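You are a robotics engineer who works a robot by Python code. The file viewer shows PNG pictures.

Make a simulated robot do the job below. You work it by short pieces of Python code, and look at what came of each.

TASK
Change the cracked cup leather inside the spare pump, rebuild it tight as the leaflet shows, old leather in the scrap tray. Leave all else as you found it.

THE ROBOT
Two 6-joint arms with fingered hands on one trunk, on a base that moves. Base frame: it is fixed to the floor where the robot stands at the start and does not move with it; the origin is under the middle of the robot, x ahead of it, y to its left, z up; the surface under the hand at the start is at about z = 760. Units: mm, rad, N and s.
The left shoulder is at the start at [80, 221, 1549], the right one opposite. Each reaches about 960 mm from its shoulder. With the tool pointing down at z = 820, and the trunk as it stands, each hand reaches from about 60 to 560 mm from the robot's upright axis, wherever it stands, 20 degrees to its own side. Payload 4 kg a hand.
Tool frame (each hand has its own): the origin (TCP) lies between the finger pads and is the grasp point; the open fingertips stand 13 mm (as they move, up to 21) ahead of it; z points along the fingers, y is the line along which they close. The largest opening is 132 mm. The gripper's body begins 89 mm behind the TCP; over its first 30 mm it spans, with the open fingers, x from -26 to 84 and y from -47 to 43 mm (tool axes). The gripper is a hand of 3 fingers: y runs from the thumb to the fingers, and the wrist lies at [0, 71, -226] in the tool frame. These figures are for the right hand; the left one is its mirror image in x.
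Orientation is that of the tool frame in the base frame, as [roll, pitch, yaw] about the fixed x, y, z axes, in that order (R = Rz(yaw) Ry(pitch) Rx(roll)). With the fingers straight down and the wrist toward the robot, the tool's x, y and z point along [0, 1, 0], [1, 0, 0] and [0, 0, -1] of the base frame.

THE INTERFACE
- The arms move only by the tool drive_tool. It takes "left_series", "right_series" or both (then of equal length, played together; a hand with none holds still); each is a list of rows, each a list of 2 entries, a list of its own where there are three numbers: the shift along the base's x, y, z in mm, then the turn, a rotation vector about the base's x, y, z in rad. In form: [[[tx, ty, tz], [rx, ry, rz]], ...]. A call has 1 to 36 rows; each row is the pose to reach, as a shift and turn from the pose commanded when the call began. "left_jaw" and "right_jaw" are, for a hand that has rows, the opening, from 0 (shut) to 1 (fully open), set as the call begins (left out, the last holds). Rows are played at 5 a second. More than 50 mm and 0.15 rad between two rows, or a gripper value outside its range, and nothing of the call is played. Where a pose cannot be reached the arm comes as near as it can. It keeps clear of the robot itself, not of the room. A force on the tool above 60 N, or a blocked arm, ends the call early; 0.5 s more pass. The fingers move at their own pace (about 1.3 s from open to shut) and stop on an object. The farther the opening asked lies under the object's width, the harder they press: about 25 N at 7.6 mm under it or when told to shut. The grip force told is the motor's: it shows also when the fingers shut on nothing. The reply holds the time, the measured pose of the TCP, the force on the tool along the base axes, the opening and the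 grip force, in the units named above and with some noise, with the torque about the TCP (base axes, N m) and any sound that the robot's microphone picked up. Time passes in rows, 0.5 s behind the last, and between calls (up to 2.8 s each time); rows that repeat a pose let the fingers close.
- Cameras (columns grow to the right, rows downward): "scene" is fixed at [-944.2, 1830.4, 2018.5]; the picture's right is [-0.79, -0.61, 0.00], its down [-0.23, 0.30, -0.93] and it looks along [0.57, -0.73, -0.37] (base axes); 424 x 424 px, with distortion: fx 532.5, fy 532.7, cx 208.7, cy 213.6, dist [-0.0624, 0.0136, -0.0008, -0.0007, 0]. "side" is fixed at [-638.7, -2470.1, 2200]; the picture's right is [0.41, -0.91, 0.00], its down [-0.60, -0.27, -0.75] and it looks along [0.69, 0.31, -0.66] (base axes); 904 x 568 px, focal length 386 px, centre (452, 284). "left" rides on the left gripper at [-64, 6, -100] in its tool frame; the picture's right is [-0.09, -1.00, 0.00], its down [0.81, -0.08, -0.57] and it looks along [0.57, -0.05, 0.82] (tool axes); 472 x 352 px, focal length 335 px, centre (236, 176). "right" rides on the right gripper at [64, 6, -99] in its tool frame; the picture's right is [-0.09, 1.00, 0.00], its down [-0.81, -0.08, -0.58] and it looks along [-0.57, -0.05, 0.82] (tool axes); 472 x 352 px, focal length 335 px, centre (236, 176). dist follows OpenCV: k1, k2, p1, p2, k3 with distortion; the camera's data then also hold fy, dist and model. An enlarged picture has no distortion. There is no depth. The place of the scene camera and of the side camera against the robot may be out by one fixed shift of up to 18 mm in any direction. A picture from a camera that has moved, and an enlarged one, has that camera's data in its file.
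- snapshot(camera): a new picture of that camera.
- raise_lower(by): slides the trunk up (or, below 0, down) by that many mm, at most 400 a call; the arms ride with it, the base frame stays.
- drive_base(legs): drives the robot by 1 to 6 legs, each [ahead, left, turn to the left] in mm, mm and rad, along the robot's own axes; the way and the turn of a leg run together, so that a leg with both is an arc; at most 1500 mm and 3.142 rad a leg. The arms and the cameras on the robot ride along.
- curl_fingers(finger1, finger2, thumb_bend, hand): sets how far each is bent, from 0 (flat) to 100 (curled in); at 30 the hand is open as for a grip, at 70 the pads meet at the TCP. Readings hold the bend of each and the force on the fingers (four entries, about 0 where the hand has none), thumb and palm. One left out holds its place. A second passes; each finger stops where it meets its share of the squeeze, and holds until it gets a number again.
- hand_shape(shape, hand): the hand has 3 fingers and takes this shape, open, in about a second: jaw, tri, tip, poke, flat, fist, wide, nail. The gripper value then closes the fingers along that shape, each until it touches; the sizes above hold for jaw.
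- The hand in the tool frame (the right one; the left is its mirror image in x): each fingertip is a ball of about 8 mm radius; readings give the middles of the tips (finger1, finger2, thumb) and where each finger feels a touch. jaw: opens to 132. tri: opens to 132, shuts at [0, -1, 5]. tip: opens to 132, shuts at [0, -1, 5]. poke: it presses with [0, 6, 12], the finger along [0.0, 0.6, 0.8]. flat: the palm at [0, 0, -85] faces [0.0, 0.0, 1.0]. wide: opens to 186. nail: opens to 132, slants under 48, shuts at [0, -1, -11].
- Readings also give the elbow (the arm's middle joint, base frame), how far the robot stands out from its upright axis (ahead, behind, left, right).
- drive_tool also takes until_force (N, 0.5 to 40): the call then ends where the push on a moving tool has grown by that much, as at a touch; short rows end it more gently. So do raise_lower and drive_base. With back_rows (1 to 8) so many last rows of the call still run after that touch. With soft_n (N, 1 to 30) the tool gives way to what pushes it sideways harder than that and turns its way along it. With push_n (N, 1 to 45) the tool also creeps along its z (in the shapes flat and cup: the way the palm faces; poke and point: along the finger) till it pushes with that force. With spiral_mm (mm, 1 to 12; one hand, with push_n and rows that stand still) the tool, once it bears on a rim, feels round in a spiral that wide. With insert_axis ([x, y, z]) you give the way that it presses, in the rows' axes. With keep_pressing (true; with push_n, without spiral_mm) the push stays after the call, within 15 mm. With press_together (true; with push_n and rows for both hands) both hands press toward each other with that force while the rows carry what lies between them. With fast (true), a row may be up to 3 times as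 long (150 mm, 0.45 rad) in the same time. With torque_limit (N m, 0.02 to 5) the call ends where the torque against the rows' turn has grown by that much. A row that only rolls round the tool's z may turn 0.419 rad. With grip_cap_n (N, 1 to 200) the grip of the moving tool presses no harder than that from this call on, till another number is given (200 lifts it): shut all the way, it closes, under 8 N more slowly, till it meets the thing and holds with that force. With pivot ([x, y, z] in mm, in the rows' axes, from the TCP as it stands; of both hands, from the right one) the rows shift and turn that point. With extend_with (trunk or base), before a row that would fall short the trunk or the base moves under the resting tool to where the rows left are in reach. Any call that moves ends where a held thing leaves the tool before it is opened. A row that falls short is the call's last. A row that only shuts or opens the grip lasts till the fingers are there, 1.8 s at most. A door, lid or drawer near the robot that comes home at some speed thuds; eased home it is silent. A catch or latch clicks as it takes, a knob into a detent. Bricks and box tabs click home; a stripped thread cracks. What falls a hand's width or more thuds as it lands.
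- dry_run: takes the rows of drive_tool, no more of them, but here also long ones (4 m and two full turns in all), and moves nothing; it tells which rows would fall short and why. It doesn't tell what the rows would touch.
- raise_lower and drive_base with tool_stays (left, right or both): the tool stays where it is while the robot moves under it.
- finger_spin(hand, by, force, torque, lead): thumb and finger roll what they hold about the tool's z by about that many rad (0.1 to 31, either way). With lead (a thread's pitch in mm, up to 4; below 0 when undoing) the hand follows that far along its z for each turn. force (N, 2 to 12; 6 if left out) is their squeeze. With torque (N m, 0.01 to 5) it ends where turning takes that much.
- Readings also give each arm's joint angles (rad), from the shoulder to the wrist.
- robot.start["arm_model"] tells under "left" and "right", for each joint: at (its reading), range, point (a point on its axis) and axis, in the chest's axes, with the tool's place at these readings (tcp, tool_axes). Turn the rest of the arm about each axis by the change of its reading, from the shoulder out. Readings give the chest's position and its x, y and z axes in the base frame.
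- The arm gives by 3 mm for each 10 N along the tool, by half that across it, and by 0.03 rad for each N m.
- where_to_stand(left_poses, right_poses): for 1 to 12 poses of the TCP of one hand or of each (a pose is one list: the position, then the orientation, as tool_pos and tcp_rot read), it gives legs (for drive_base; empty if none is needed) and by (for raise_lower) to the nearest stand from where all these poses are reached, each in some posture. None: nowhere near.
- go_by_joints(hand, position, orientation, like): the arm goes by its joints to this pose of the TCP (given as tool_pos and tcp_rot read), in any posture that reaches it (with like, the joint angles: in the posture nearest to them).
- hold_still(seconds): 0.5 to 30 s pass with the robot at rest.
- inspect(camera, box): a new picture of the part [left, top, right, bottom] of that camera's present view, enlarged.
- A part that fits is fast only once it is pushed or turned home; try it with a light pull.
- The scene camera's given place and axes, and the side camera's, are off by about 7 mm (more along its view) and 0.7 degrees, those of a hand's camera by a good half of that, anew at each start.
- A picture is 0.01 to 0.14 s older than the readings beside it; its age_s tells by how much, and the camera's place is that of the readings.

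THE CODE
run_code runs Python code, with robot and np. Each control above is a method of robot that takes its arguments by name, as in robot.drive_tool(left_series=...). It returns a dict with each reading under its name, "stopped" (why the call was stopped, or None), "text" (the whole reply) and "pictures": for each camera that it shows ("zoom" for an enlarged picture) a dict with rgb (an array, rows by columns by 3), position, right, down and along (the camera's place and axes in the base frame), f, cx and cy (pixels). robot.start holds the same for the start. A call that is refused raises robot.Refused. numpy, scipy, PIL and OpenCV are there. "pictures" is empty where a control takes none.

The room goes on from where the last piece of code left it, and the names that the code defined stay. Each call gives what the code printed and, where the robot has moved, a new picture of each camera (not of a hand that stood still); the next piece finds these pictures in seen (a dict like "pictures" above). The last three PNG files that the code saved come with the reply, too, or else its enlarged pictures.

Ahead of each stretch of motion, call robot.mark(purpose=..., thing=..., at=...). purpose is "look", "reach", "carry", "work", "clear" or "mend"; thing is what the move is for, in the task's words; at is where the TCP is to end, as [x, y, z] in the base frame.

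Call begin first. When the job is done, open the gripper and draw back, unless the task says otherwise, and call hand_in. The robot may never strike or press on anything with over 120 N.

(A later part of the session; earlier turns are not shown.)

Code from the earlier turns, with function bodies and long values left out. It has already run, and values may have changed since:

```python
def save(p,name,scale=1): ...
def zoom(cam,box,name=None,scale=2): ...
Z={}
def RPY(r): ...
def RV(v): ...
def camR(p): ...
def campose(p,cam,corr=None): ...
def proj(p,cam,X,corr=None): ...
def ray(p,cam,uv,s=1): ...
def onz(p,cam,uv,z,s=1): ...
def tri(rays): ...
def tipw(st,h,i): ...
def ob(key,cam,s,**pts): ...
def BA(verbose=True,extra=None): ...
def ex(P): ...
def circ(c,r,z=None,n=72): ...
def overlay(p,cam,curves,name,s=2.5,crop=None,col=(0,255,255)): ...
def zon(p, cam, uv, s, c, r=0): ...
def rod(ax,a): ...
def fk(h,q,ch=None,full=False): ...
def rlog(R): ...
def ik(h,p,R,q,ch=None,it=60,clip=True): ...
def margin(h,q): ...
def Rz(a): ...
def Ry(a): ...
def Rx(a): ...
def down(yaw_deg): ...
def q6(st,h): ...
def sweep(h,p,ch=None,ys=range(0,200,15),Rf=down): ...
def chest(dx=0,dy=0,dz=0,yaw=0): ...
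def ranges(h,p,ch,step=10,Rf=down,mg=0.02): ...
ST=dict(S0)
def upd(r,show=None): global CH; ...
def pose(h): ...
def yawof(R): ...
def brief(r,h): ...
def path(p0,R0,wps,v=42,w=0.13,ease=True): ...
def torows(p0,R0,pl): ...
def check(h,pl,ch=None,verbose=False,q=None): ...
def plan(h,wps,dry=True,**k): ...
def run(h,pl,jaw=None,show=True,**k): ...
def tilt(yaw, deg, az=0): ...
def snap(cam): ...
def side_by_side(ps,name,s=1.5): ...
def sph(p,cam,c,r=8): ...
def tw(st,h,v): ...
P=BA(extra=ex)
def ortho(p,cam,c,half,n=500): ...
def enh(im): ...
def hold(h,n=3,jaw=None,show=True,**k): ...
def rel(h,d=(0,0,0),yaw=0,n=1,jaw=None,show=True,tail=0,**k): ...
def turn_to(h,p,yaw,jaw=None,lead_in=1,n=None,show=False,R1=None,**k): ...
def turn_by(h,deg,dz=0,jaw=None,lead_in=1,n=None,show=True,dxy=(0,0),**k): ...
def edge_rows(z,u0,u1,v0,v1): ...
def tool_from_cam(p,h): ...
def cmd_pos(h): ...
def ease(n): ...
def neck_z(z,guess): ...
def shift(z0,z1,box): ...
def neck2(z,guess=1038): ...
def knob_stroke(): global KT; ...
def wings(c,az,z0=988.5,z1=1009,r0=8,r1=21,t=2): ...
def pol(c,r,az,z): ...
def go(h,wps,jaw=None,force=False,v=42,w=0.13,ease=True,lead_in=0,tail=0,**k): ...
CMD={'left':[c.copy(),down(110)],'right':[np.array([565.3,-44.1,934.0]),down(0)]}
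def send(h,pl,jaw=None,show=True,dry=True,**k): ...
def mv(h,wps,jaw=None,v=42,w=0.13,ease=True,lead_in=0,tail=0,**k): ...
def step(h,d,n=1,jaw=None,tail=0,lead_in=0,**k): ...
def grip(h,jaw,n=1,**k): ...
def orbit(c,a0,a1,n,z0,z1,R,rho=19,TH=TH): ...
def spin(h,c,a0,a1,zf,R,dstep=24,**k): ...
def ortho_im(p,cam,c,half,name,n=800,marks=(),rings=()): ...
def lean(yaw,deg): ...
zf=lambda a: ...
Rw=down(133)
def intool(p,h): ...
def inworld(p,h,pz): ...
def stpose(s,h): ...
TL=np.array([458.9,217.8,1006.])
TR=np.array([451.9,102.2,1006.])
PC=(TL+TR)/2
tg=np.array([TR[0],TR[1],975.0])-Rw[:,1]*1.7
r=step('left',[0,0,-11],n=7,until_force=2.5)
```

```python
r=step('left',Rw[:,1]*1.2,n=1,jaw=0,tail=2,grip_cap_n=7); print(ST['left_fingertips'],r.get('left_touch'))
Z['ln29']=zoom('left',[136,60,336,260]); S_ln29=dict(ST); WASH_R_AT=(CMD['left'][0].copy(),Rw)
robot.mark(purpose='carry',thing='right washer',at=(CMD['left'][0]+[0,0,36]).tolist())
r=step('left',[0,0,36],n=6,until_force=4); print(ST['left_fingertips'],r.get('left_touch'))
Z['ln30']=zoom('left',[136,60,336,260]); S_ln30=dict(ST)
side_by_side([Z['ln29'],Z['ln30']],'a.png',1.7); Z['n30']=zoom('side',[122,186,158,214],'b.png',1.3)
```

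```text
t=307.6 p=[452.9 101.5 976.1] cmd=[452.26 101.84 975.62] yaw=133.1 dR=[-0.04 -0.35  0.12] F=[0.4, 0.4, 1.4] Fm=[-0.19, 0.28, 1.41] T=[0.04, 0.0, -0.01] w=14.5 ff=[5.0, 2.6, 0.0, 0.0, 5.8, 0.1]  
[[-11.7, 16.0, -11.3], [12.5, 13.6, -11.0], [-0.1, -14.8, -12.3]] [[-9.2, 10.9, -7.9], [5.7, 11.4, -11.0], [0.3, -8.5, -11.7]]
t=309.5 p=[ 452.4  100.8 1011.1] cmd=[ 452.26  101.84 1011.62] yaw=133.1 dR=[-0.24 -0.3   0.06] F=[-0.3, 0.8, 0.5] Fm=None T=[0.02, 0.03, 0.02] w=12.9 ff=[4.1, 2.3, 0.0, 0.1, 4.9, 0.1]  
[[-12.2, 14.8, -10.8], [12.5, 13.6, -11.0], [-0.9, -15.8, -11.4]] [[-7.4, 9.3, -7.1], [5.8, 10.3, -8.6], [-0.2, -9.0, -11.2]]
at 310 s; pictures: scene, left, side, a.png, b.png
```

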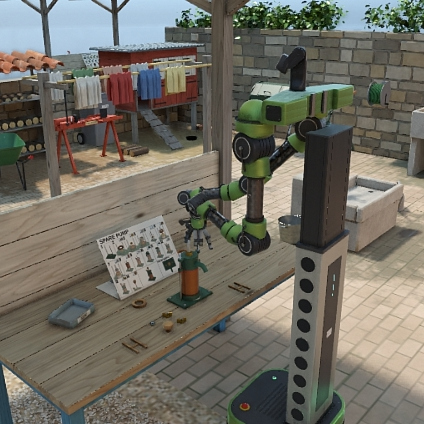

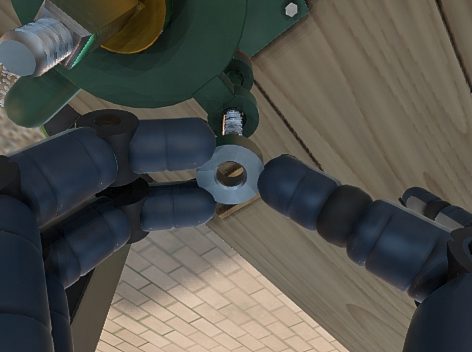

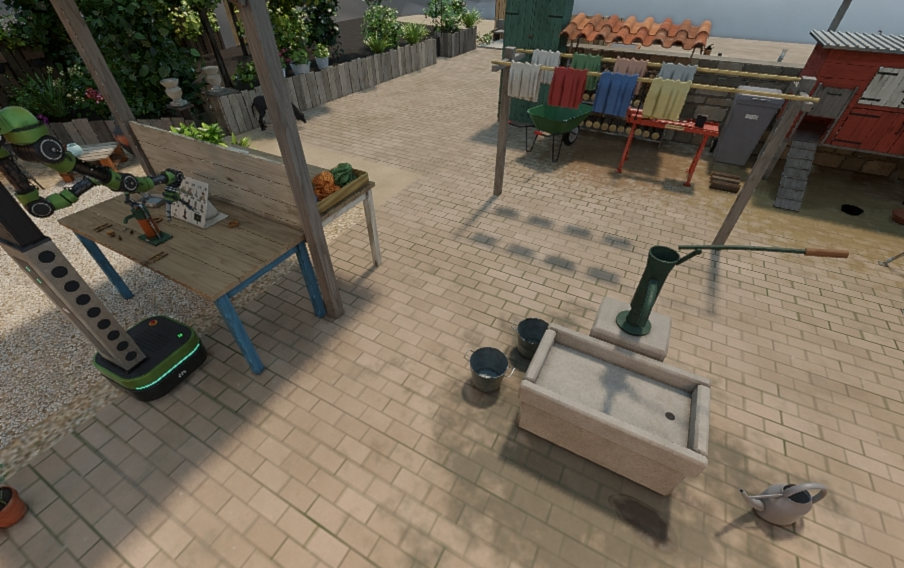

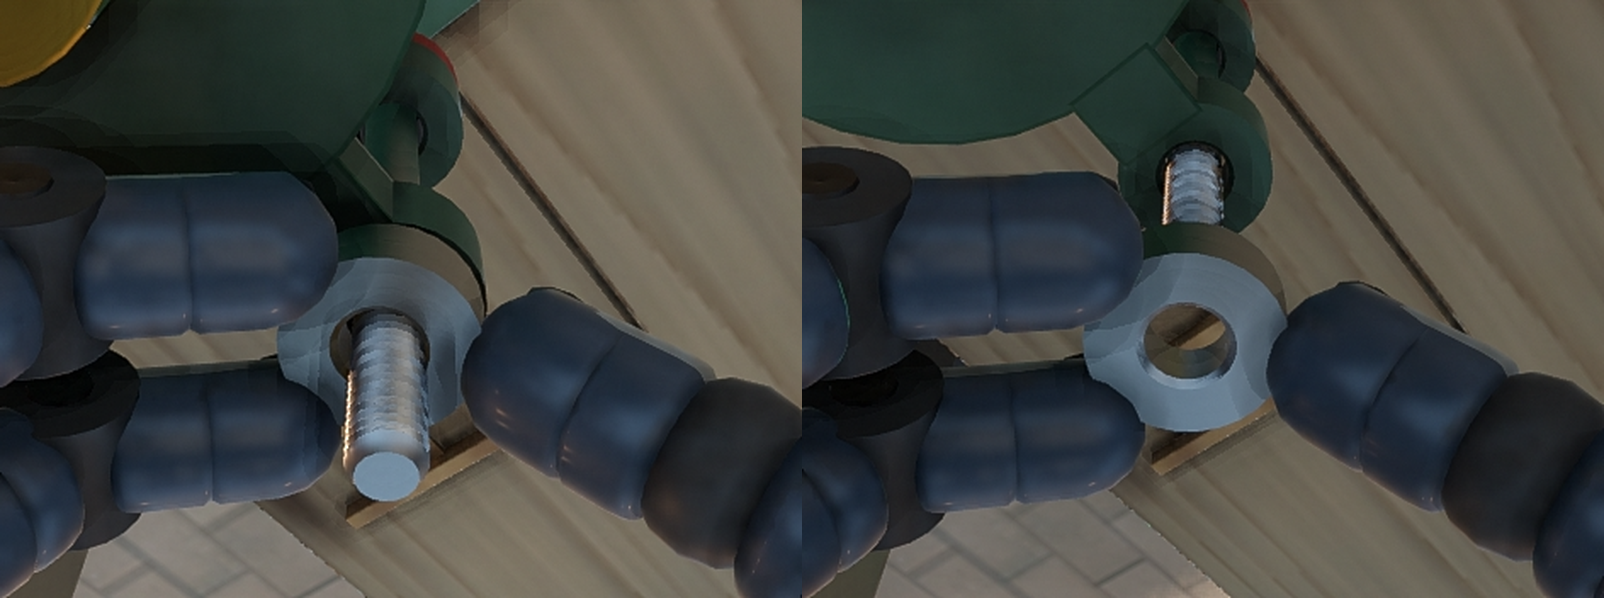

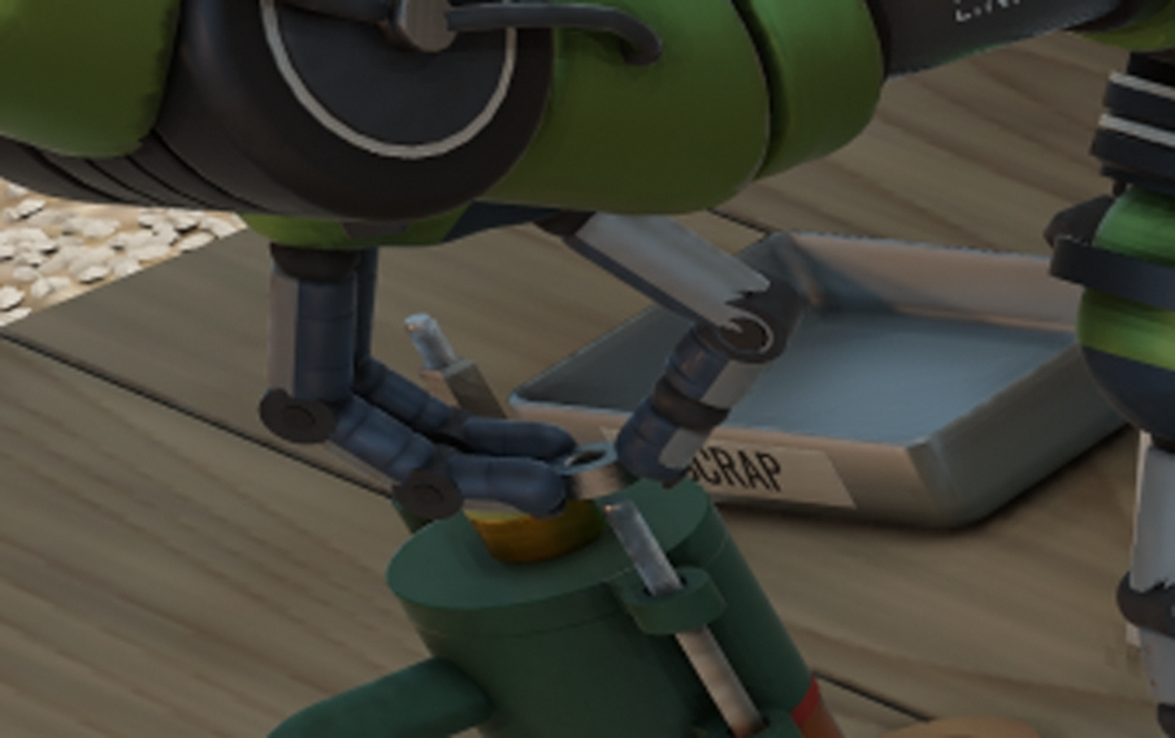

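```python
robot.mark(purpose='carry',thing='right washer',at=[352,514,758])
r=mv('left',[([452,103,1060],Rw),([440,200,1075],Rw),([385,430,950],Rw),([352,514,820],Rw),([352,514,768],Rw)],v=40)
Z['ln31']=zoom('left',[136,60,336,260]); print(ST['left_fingertips'],r.get('left_touch'))
r=step('left',[0,0,-13],n=8,until_force=2.5); print(ST['left_fingertips'],r.get('left_touch'))
Z['ln32']=zoom('left',[136,60,336,260]); side_by_side([Z['ln31'],Z['ln32']],'a.png',1.7); S_ln32=dict(ST)
```

```text
t=314.3 p=[352.  514.  766.9] cmd=[352. 514. 768.] yaw=133.1 dR=[-0.24 -0.3   0.06] F=[-0.2, 0.8, -0.2] Fm=None T=[-0.01, -0.01, -0.01] w=13.0 ff=[3.7, 1.5, 0.1, 0.1, 3.8, 0.0]  
[[-12.2, 14.8, -10.8], [12.5, 13.6, -11.0], [-0.9, -15.8, -11.4]] [[-7.8, 10.1, -7.4], [5.9, 9.9, -10.5], [0.3, -9.3, -11.8]]
t=316.5 p=[351.6 514.1 758. ] cmd=[352.   514.   758.75] yaw=133.1 dR=[-0.32 -0.22  0.06] F=[-0.2, 0.1, 1.5] Fm=None T=[0.01, -0.01, 0.02] w=13.6 ff=[3.6, 2.1, 0.0, 0.1, 5.3, 0.0] STOP stopped in row 8 (left hand): the force on the tool changed by as much 
[[-12.6, 15.1, -12.2], [11.6, 13.8, -9.9], [0.2, -14.9, -11.8]] [[-8.2, 10.2, -8.9], [5.3, 9.9, -10.8], [1.8, -9.2, -9.7]]
at 316 s; pictures: scene, left, side, a.png
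```

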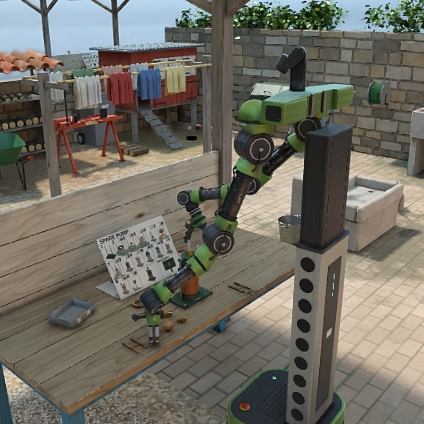

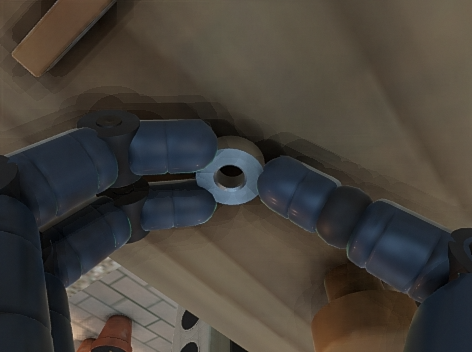

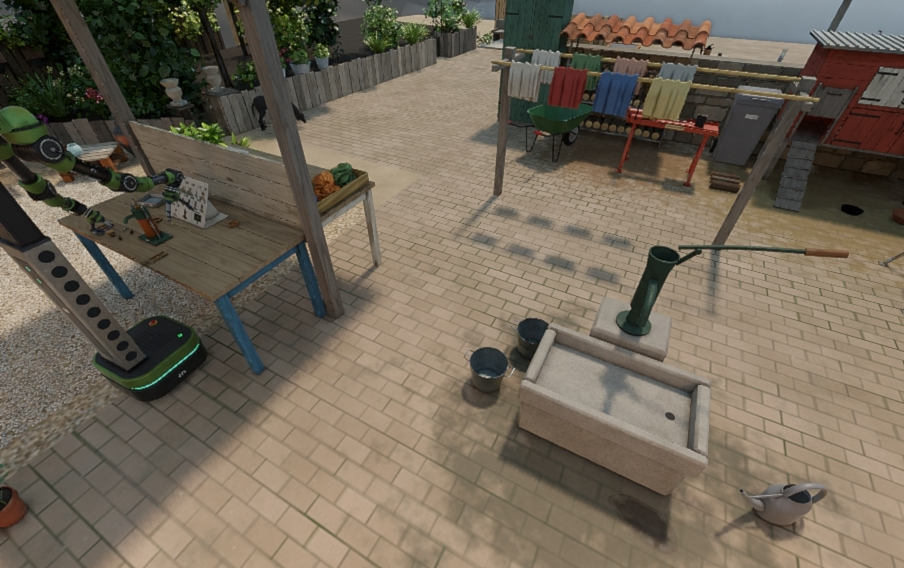

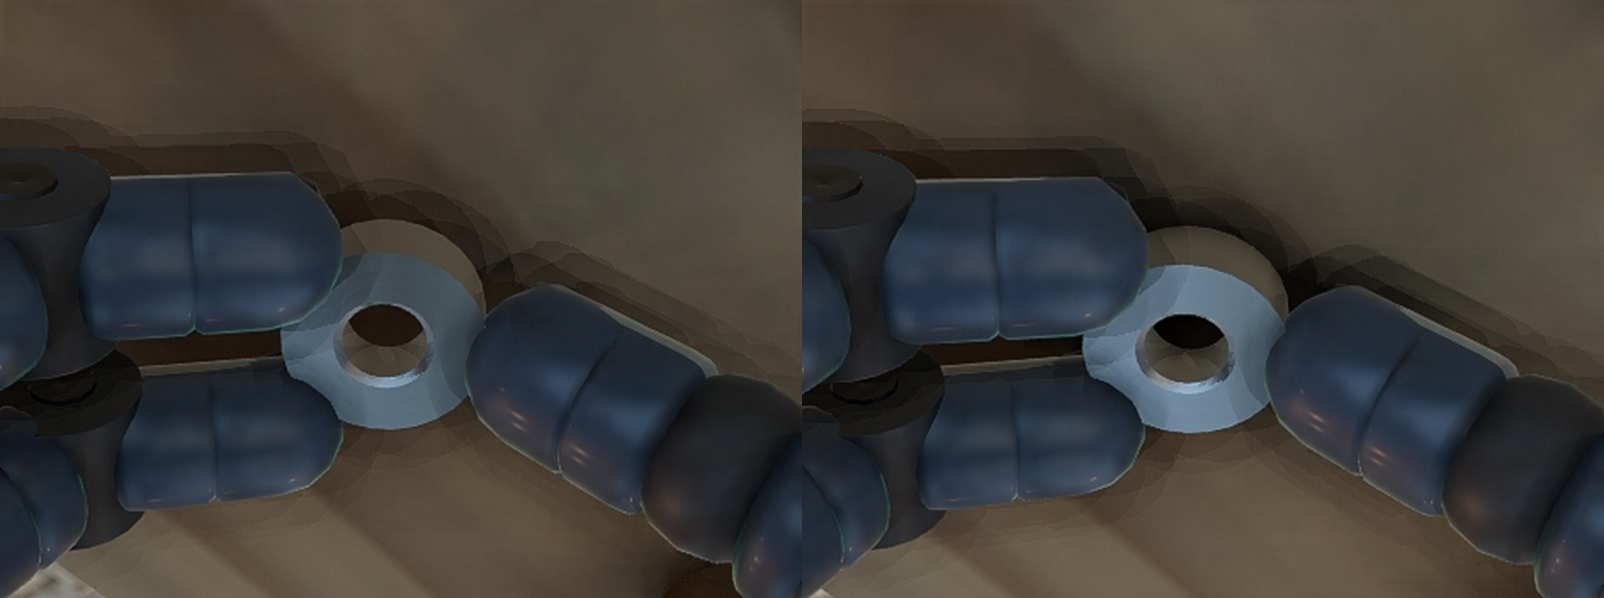

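```python
WASH_R_SET=(CMD['left'][0].copy(),Rw)
H1=np.mean([P[k] for k in('H1a','H1b','H1c','H1d')],0); H2=np.mean([P[k] for k in('H2a','H2b','H2c','H2d')],0); print(H1,H2)
def dry_to(h,wps):
    p0,R0=CMD[h]; return robot.dry_run(**{h+'_series':torows(p0,R0,[(np.array(p,float),R) for p,R in wps])})['text'].split('\n')[0]
for y in (117,150,177): print(y,dry_to('left',[([H1[0],H1[1],850],down(y)),([H1[0],H1[1],778],down(y))]))
for y in (90,110): print(y,dry_to('left',[([400,330,1050],down(133)),([400,100,1080],down(120)),([H2[0],H2[1],950],down(y)),([H2[0],H2[1],778],down(y))]))
robot.mark(purpose='clear',thing='right washer',at=[352,514,800])
r=grip('left',29); Z['ln33']=zoom('left',[136,60,336,260],'b.png',1.5); S_ln33=dict(ST)
```

```text
[384.89 595.59 766.18] [321.05 -48.41 766.8 ]
117 left hand would fall short: row 2 (row 2: the arm is stretched; short by 41.0 mm and 0.0 rad; the last pose is in reach with the trunk moved by -150.0 mm; with extend_with the robot looks for a place from which the rows are in reach)
150 left hand would fall short: row 2 (row 2: the arm is stretched; short by 6.0 mm and 0.0 rad; the last pose is in reach with the trunk moved by -100.0 mm; with extend_with the robot looks for a place from which the rows are in reach)
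177 every row is in reach
90 every row is in reach
110 every row is in reach
t=318.0 p=[351.6 514.3 758.2] cmd=[352.   514.   758.75] yaw=133.1 dR=[-0.32 -0.38  0.06] F=[-0.5, 0.2, 2.6] Fm=[0.08, 0.47, 1.15] T=[-0.04, -0.04, -0.03] w=31.2 ff=[0.0, 0.1, 0.0, 0.0, 2.3, 0.1]
at 318 s; pictures: scene, left, side, b.png
```

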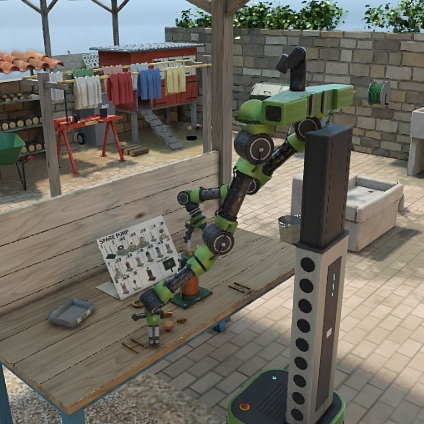

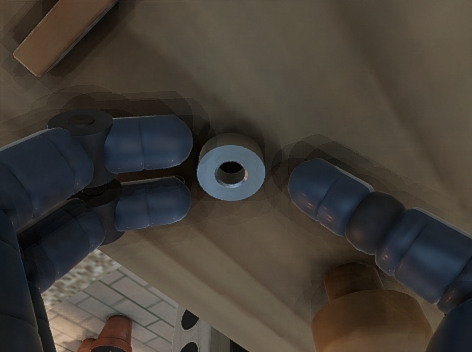

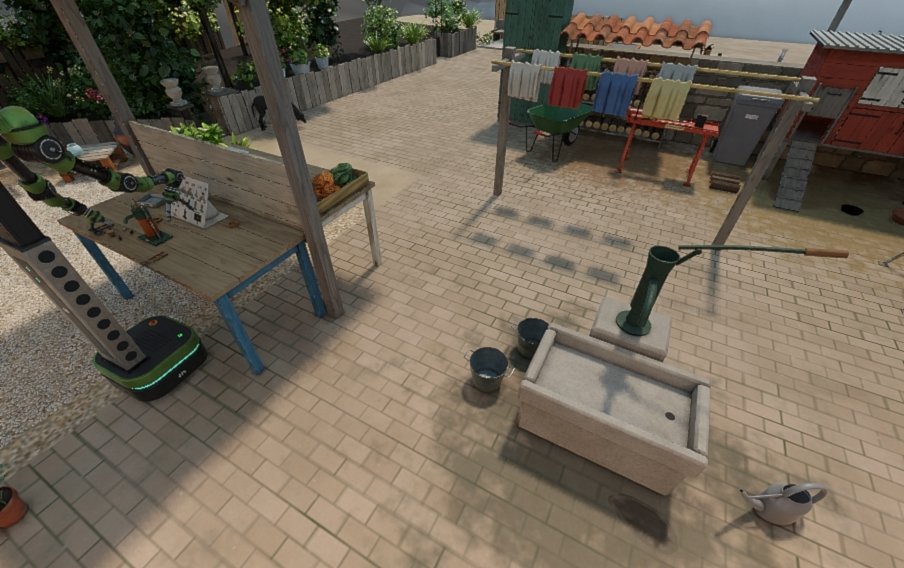

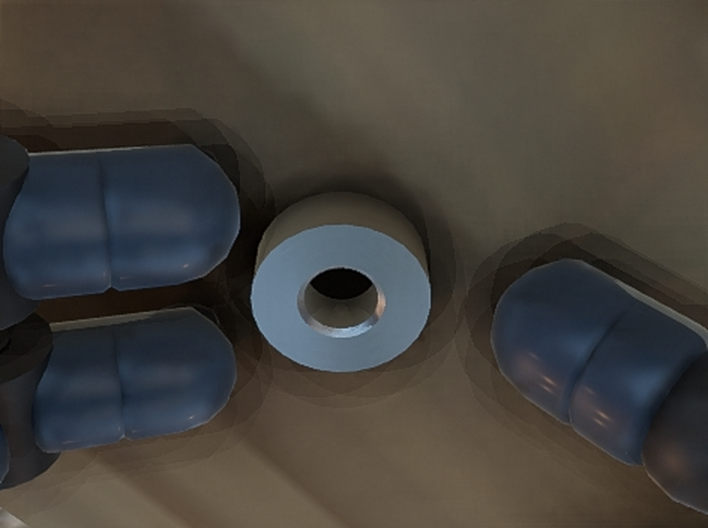

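```python
r=mv('left',[([354,510,800],Rw)],v=30)
Rl=lean(140,1.4); LIDC=np.array([0,0.25,4.5]); tg=np.array([PC[0],PC[1],975.8])-Rl@LIDC
robot.mark(purpose='reach',thing='pump lid',at=tg.tolist())
r=mv('left',[([385,420,960],down(136)),([435,230,1085],Rl),(tg+[0,0,85],Rl),(tg+[0,0,22],Rl)],jaw=100,v=40)
Z['ll1']=snap('left'); S_ll1=dict(ST); print(ST['left_fingertips'])
overlay(inworld(Z['ll1'],'left',pose('left')),'left',[circ(PC,41,978.5),circ(PC,15,989.7),circ(PC,3,1050.5),TL,TR]+[tipw(ST,'left',i) for i in range(3)],'a.png',2.5)
Z['sl1']=zoom('scene',[160,215,220,275],'b.png',2.2)
```

```text
t=319.2 p=[353.4 510.  799.9] cmd=[354. 510. 800.] yaw=133.1 dR=[-0.24 -0.3   0.06] F=[0.3, -0.2, -0.3] Fm=None T=[-0.01, 0.04, 0.03] w=28.7 ff=[0.0, 0.2, 0.0, 0.0, 0.0, 0.1]  
t=323.1 p=[ 453.9  160.3 1001.5] cmd=[ 455.68  159.77 1002.29] yaw=139.9 dR=[-0.14 -0.17 -0.12] F=[-0.1, -0.9, -0.5] Fm=None T=[-0.02, 0.0, -0.01] w=100.0 ff=[0.0, 0.1, 0.0, 0.0, 0.0, 0.0]  
[[-12.4, 57.7, 5.0], [12.4, 57.8, 4.9], [0.3, -59.6, 4.1]]
at 323 s; pictures: scene, left, side, a.png, b.png
```

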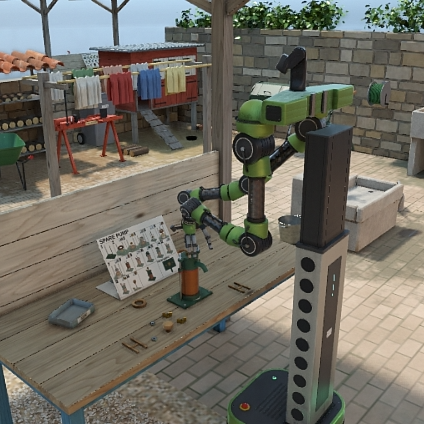

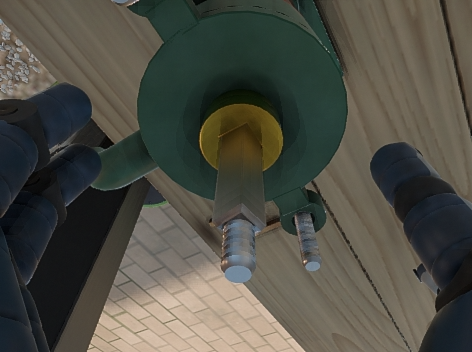

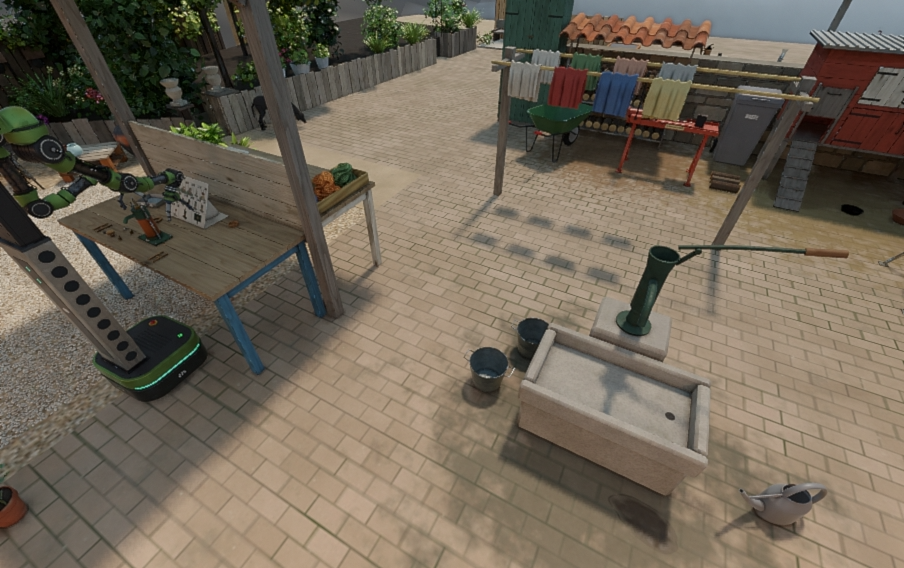

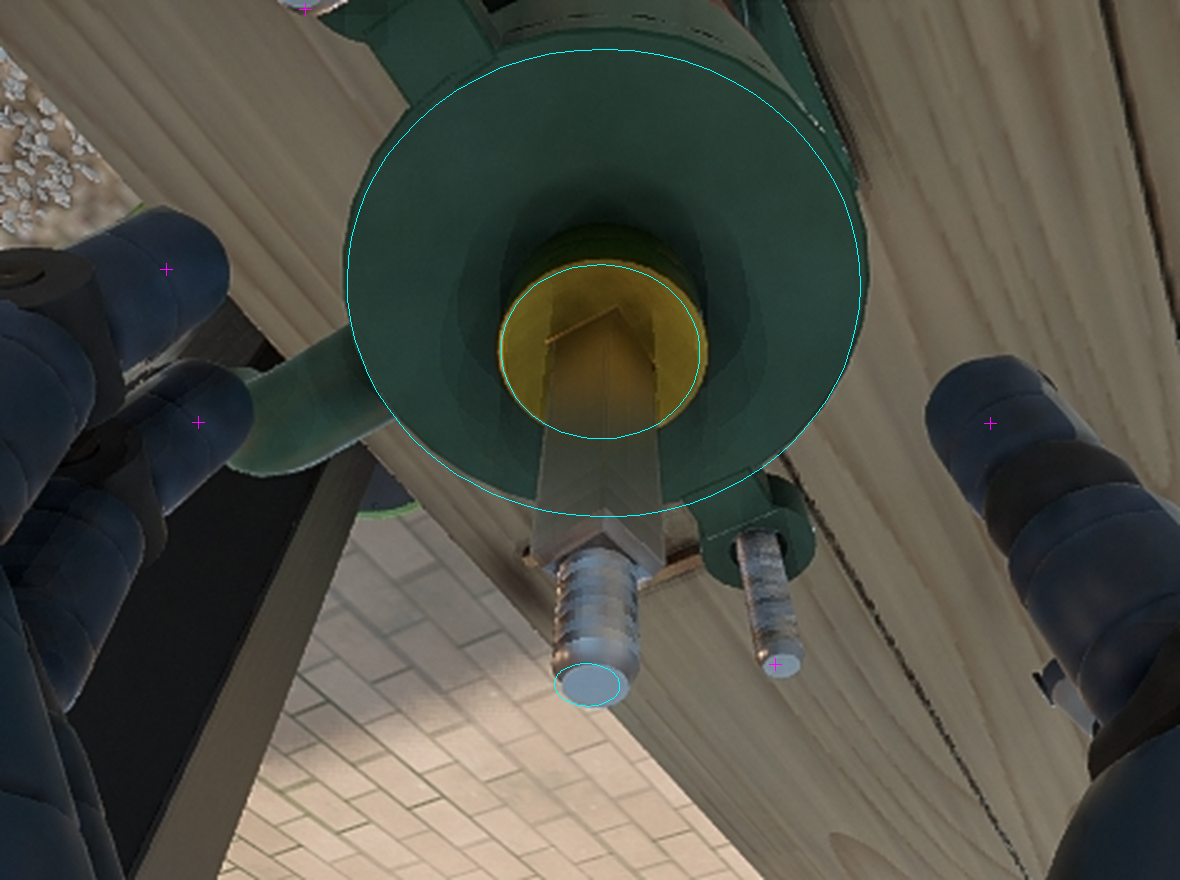

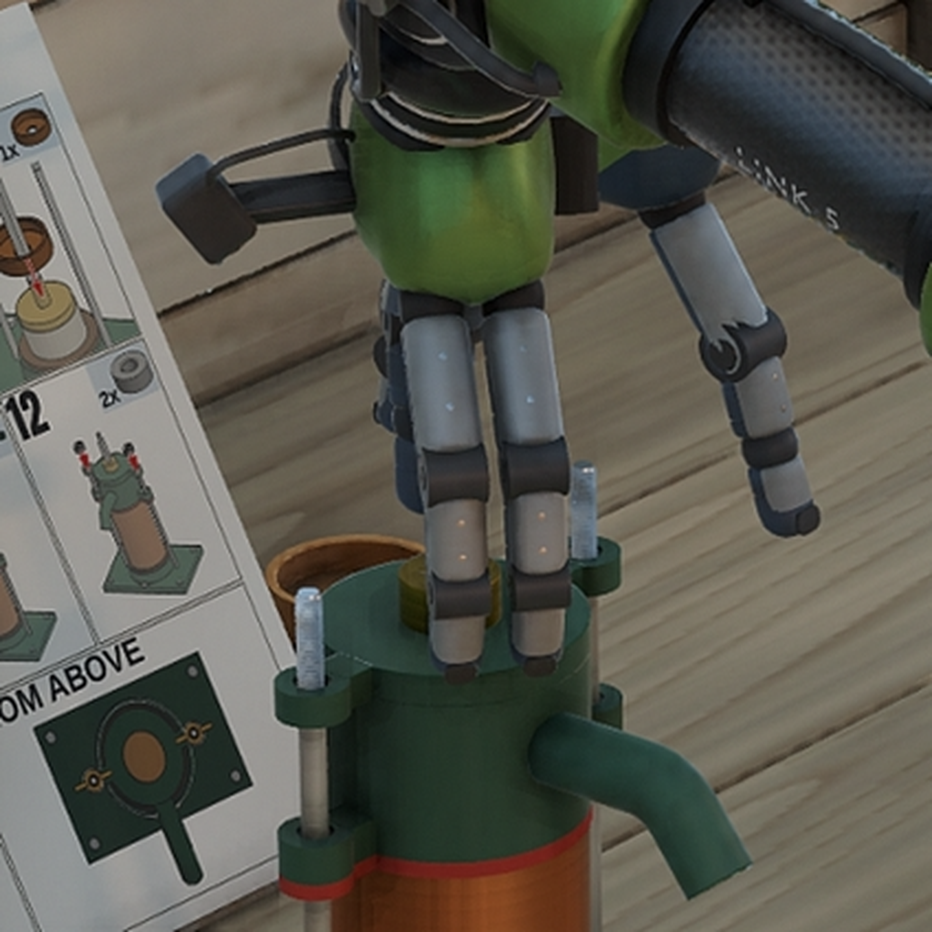

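```python
r=mv('left',[(tg,Rl)],v=8,until_force=4)
r=grip('left',60,grip_cap_n=16); print(ST['left_fingertips'],r.get('left_touch'))
Z['ll2']=snap('left'); S_ll2=dict(ST); LID_AT=(CMD['left'][0].copy(),Rl)
robot.mark(purpose='carry',thing='pump lid',at=(tg+[0,0,90]).tolist())
r=step('left',[0,0,14],n=4,until_force=9); print(ST['left_fingertips'],r.get('left_touch'))
Z['ll3']=snap('left'); S_ll3=dict(ST); side_by_side([Z['ll2'],Z['ll3']],'a.png',1.7)
Z['sl3']=zoom('scene',[165,232,215,282],'b.png',2.2)
```

```text
t=324.6 p=[455.5 159.2 981.2] cmd=[455.68 159.77 980.29] yaw=139.9 dR=[-0.1  -0.21 -0.12] F=[0.6, 0.3, -0.6] Fm=None T=[0.0, 0.01, 0.02] w=100.0 ff=[0.0, 0.0, 0.0, 0.0, 0.0, 0.1]  
t=326.0 p=[455.  160.2 981.2] cmd=[455.68 159.77 980.29] yaw=140.0 dR=[-0.14 -0.17 -0.  ] F=[2.2, 1.1, 0.1] Fm=[0.77, 0.15, 0.1] T=[-0.01, 0.0, 0.03] w=66.4 ff=[9.2, 8.7, 0.0, 0.0, 18.2, 0.0]  
[[-11.2, 42.7, 2.7], [11.7, 42.1, 2.9], [-0.2, -42.7, 0.7]] [[-10.5, 40.7, 1.6], [9.4, 39.4, 3.4], [-0.2, -39.9, -0.2]]
t=327.2 p=[455.8 158.5 994.1] cmd=[455.68 159.77 994.29] yaw=140.0 dR=[-0.29 -0.34 -0.  ] F=[-0.7, 0.3, -4.9] Fm=None T=[0.01, 0.03, 0.02] w=66.4 ff=[9.4, 9.2, 0.1, 0.0, 17.6, 0.0]  
[[-11.2, 42.7, 2.7], [11.7, 42.1, 2.9], [-0.2, -42.7, 0.7]] [[-11.1, 39.8, 2.6], [10.1, 40.3, 3.5], [0.4, -40.0, -0.2]]
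at 327 s; pictures: scene, left, side, a.png, b.png
```

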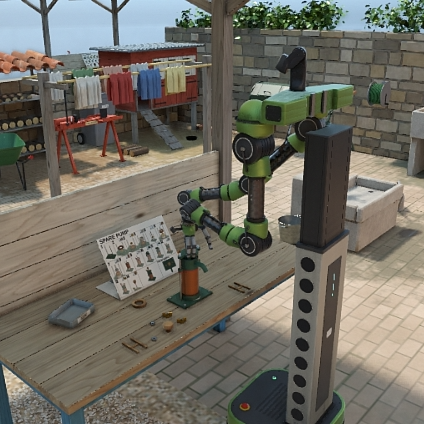

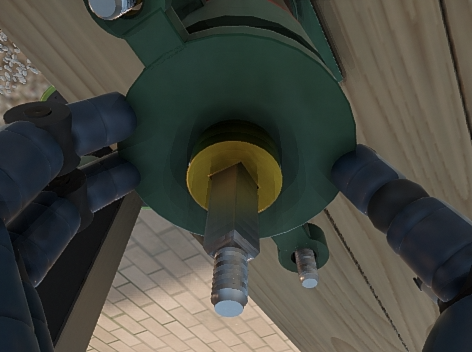

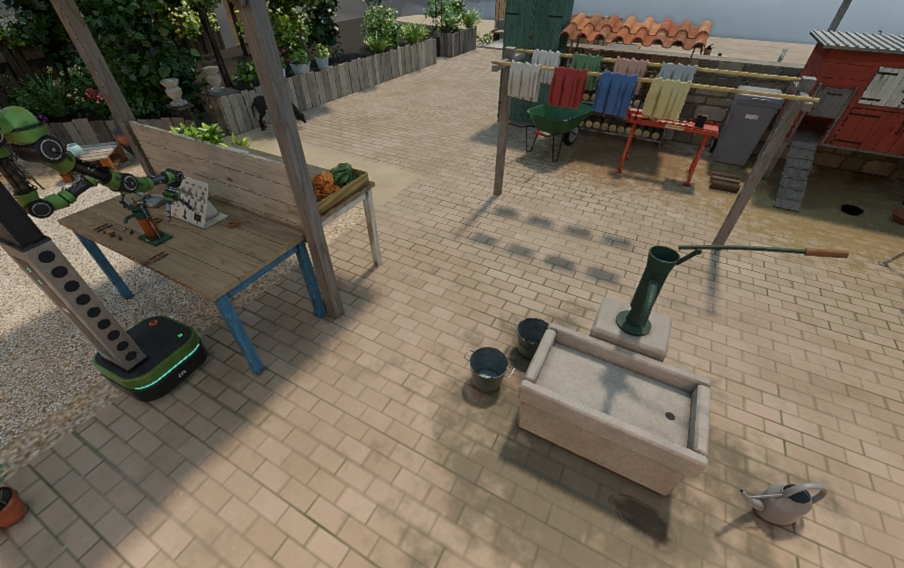

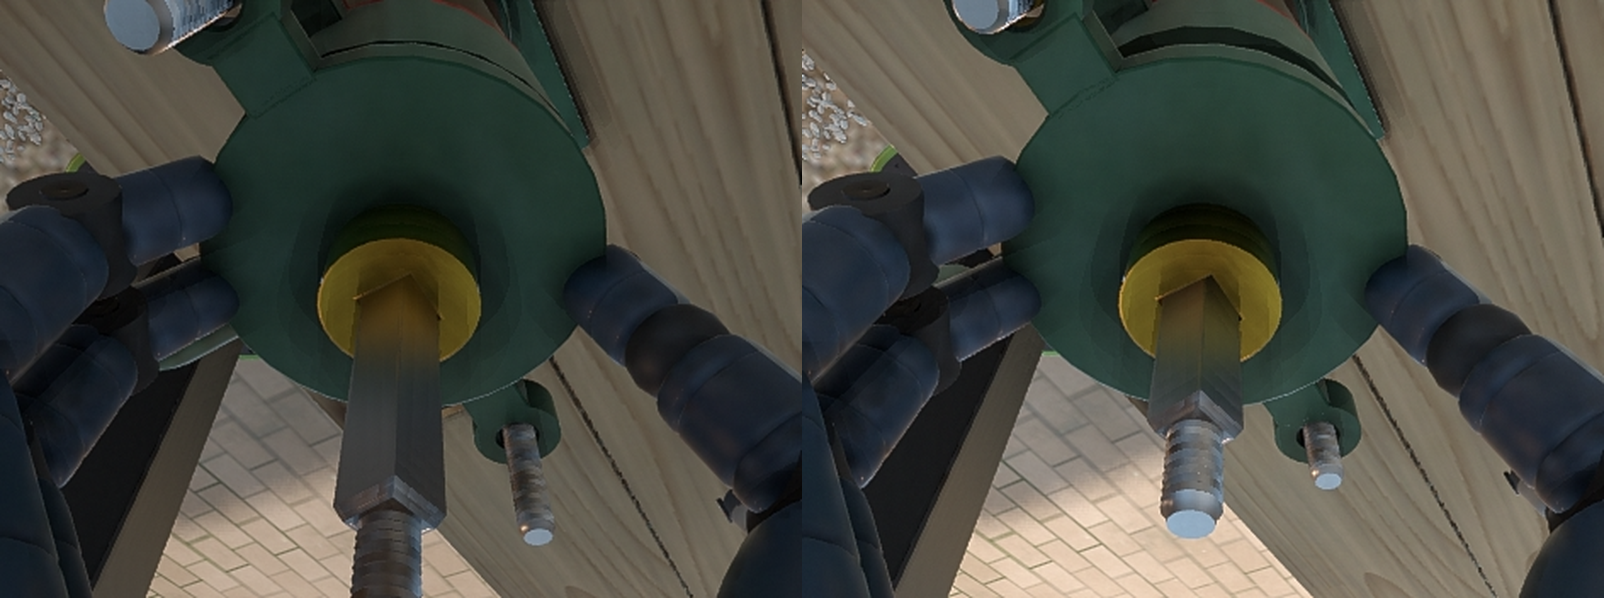

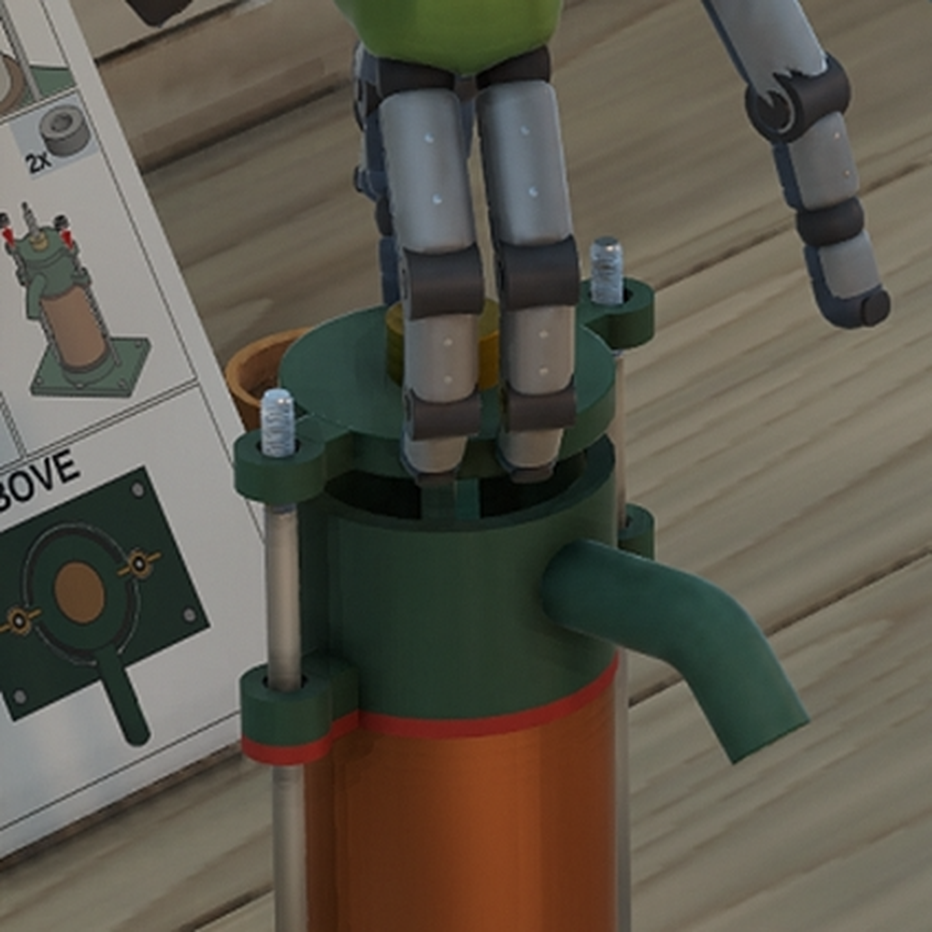

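```python
Z['sl4']=zoom('side',[126,194,150,212],'a.png',1.8); Z['ll4']=zoom('left',[60,70,200,220],'b.png',2.2); Z['ll5']=zoom('left',[300,110,440,240],'c.png',2.2)
```

```text
at 327 s; pictures: a.png, b.png, c.png
```

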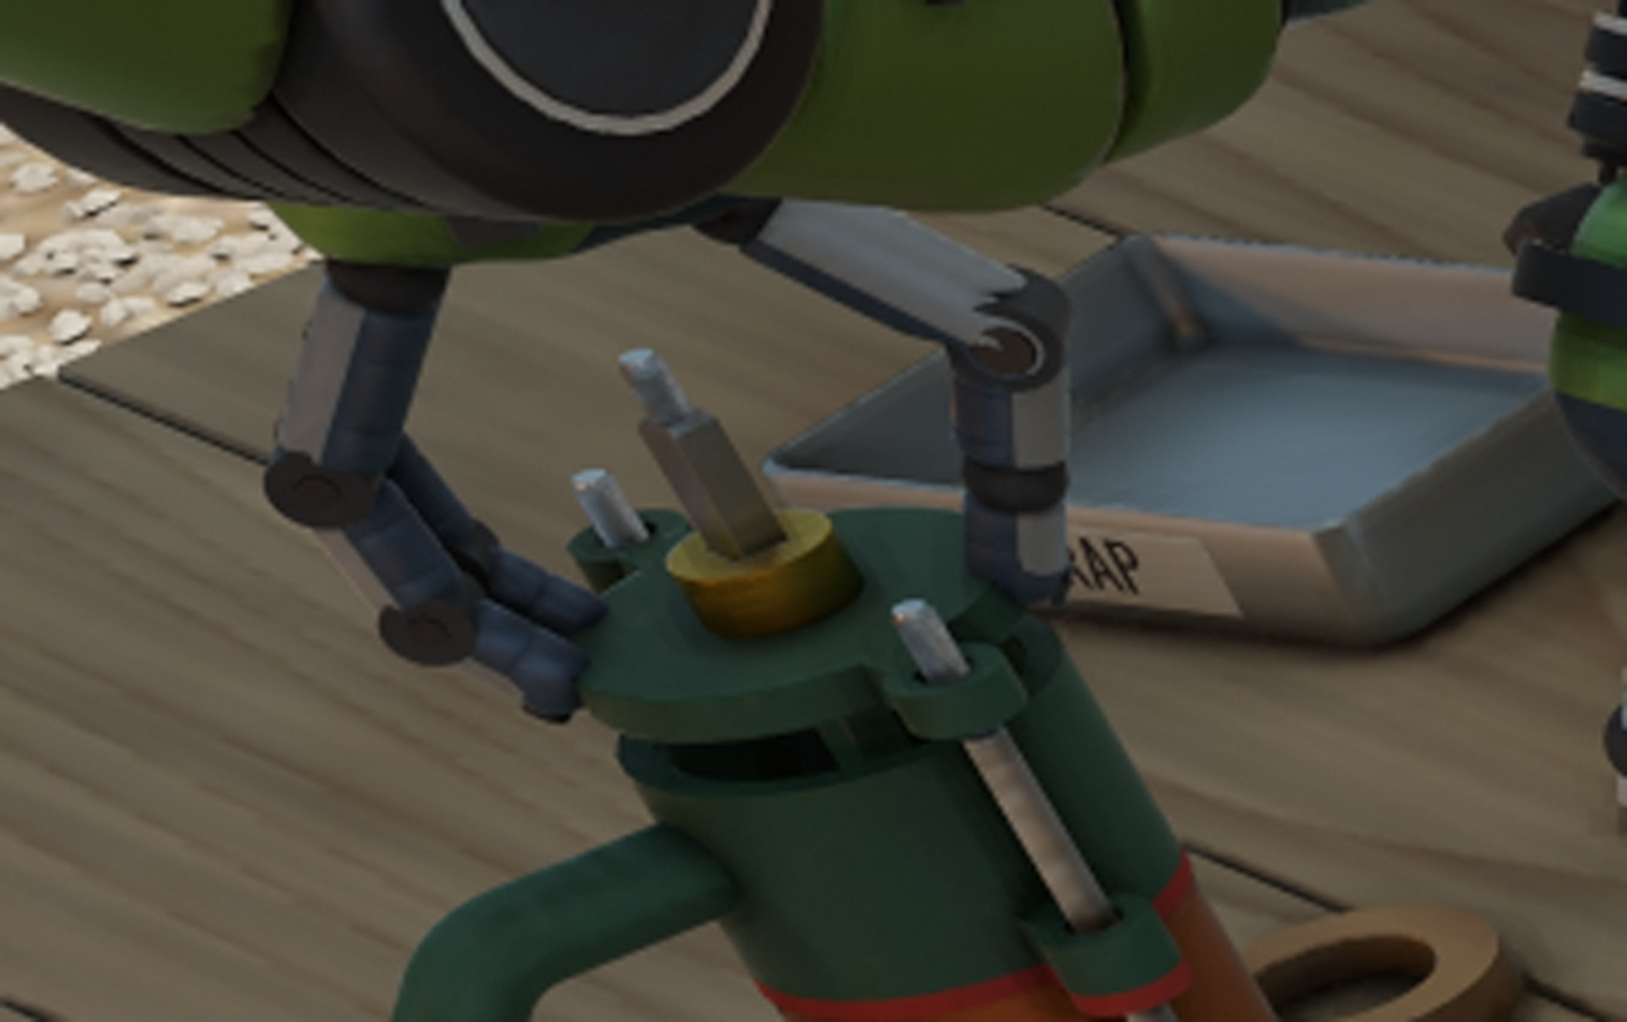

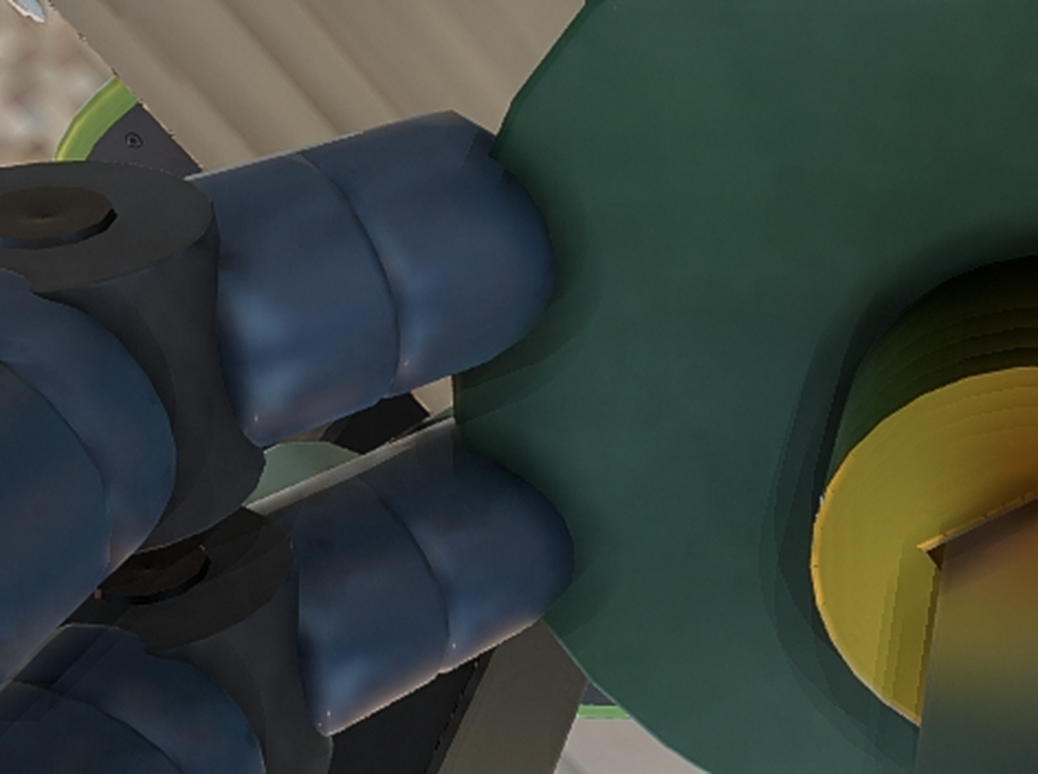

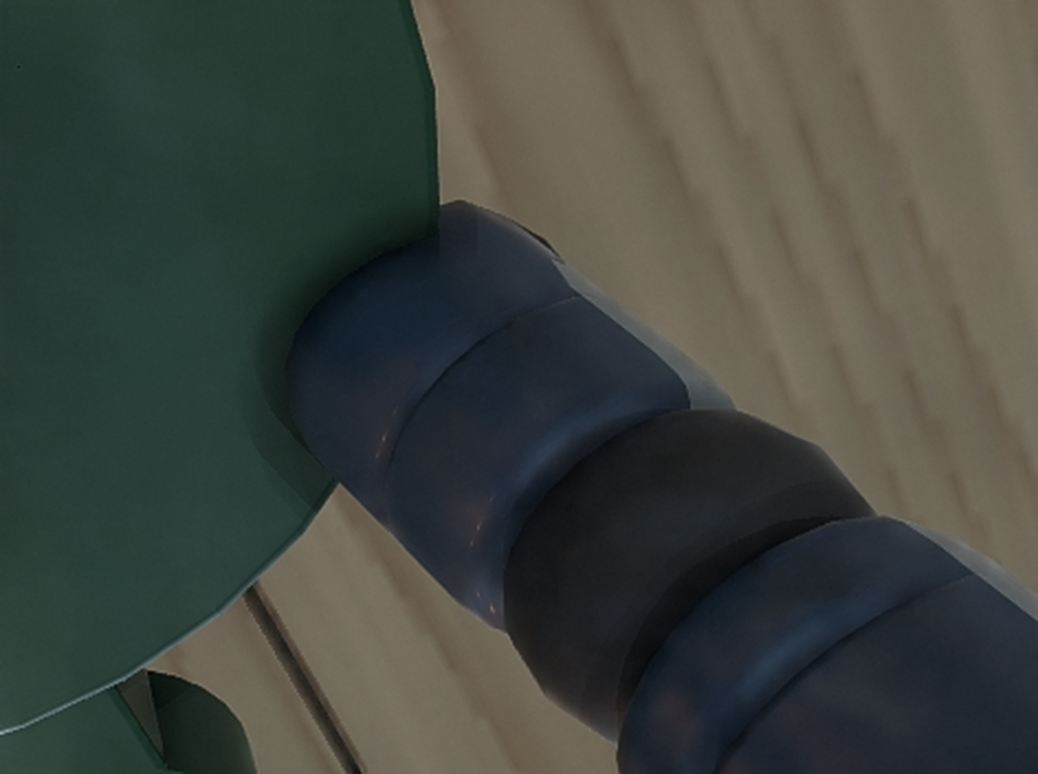

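```python
r=step('left',[0,0,80],n=8,until_force=5); print(ST['left_fingertips'],r.get('left_touch'))
Z['ll6']=snap('left'); S_ll6=dict(ST); side_by_side([Z['ll3'],Z['ll6']],'a.png',1.7)
Z['sl6']=zoom('scene',[165,222,220,277],'b.png',2.4); Z['sl7']=zoom('side',[122,186,158,214],'c.png',1.5)
```

```text
t=331.0 p=[ 456.7  160.8 1073. ] cmd=[ 455.68  159.77 1074.29] yaw=140.0 dR=[-0.29 -0.34 -0.  ] F=[0.4, 0.7, -5.3] Fm=None T=[-0.01, 0.0, -0.04] w=66.3 ff=[9.3, 8.9, 0.0, 0.0, 17.1, 0.1]  
[[-11.2, 42.7, 2.7], [11.7, 42.1, 2.9], [-0.2, -42.7, 0.7]] [[-10.6, 40.2, 2.5], [9.9, 40.1, 3.0], [0.3, -38.9, -0.1]]
at 331 s; pictures: scene, left, side, a.png, b.png, c.png
```

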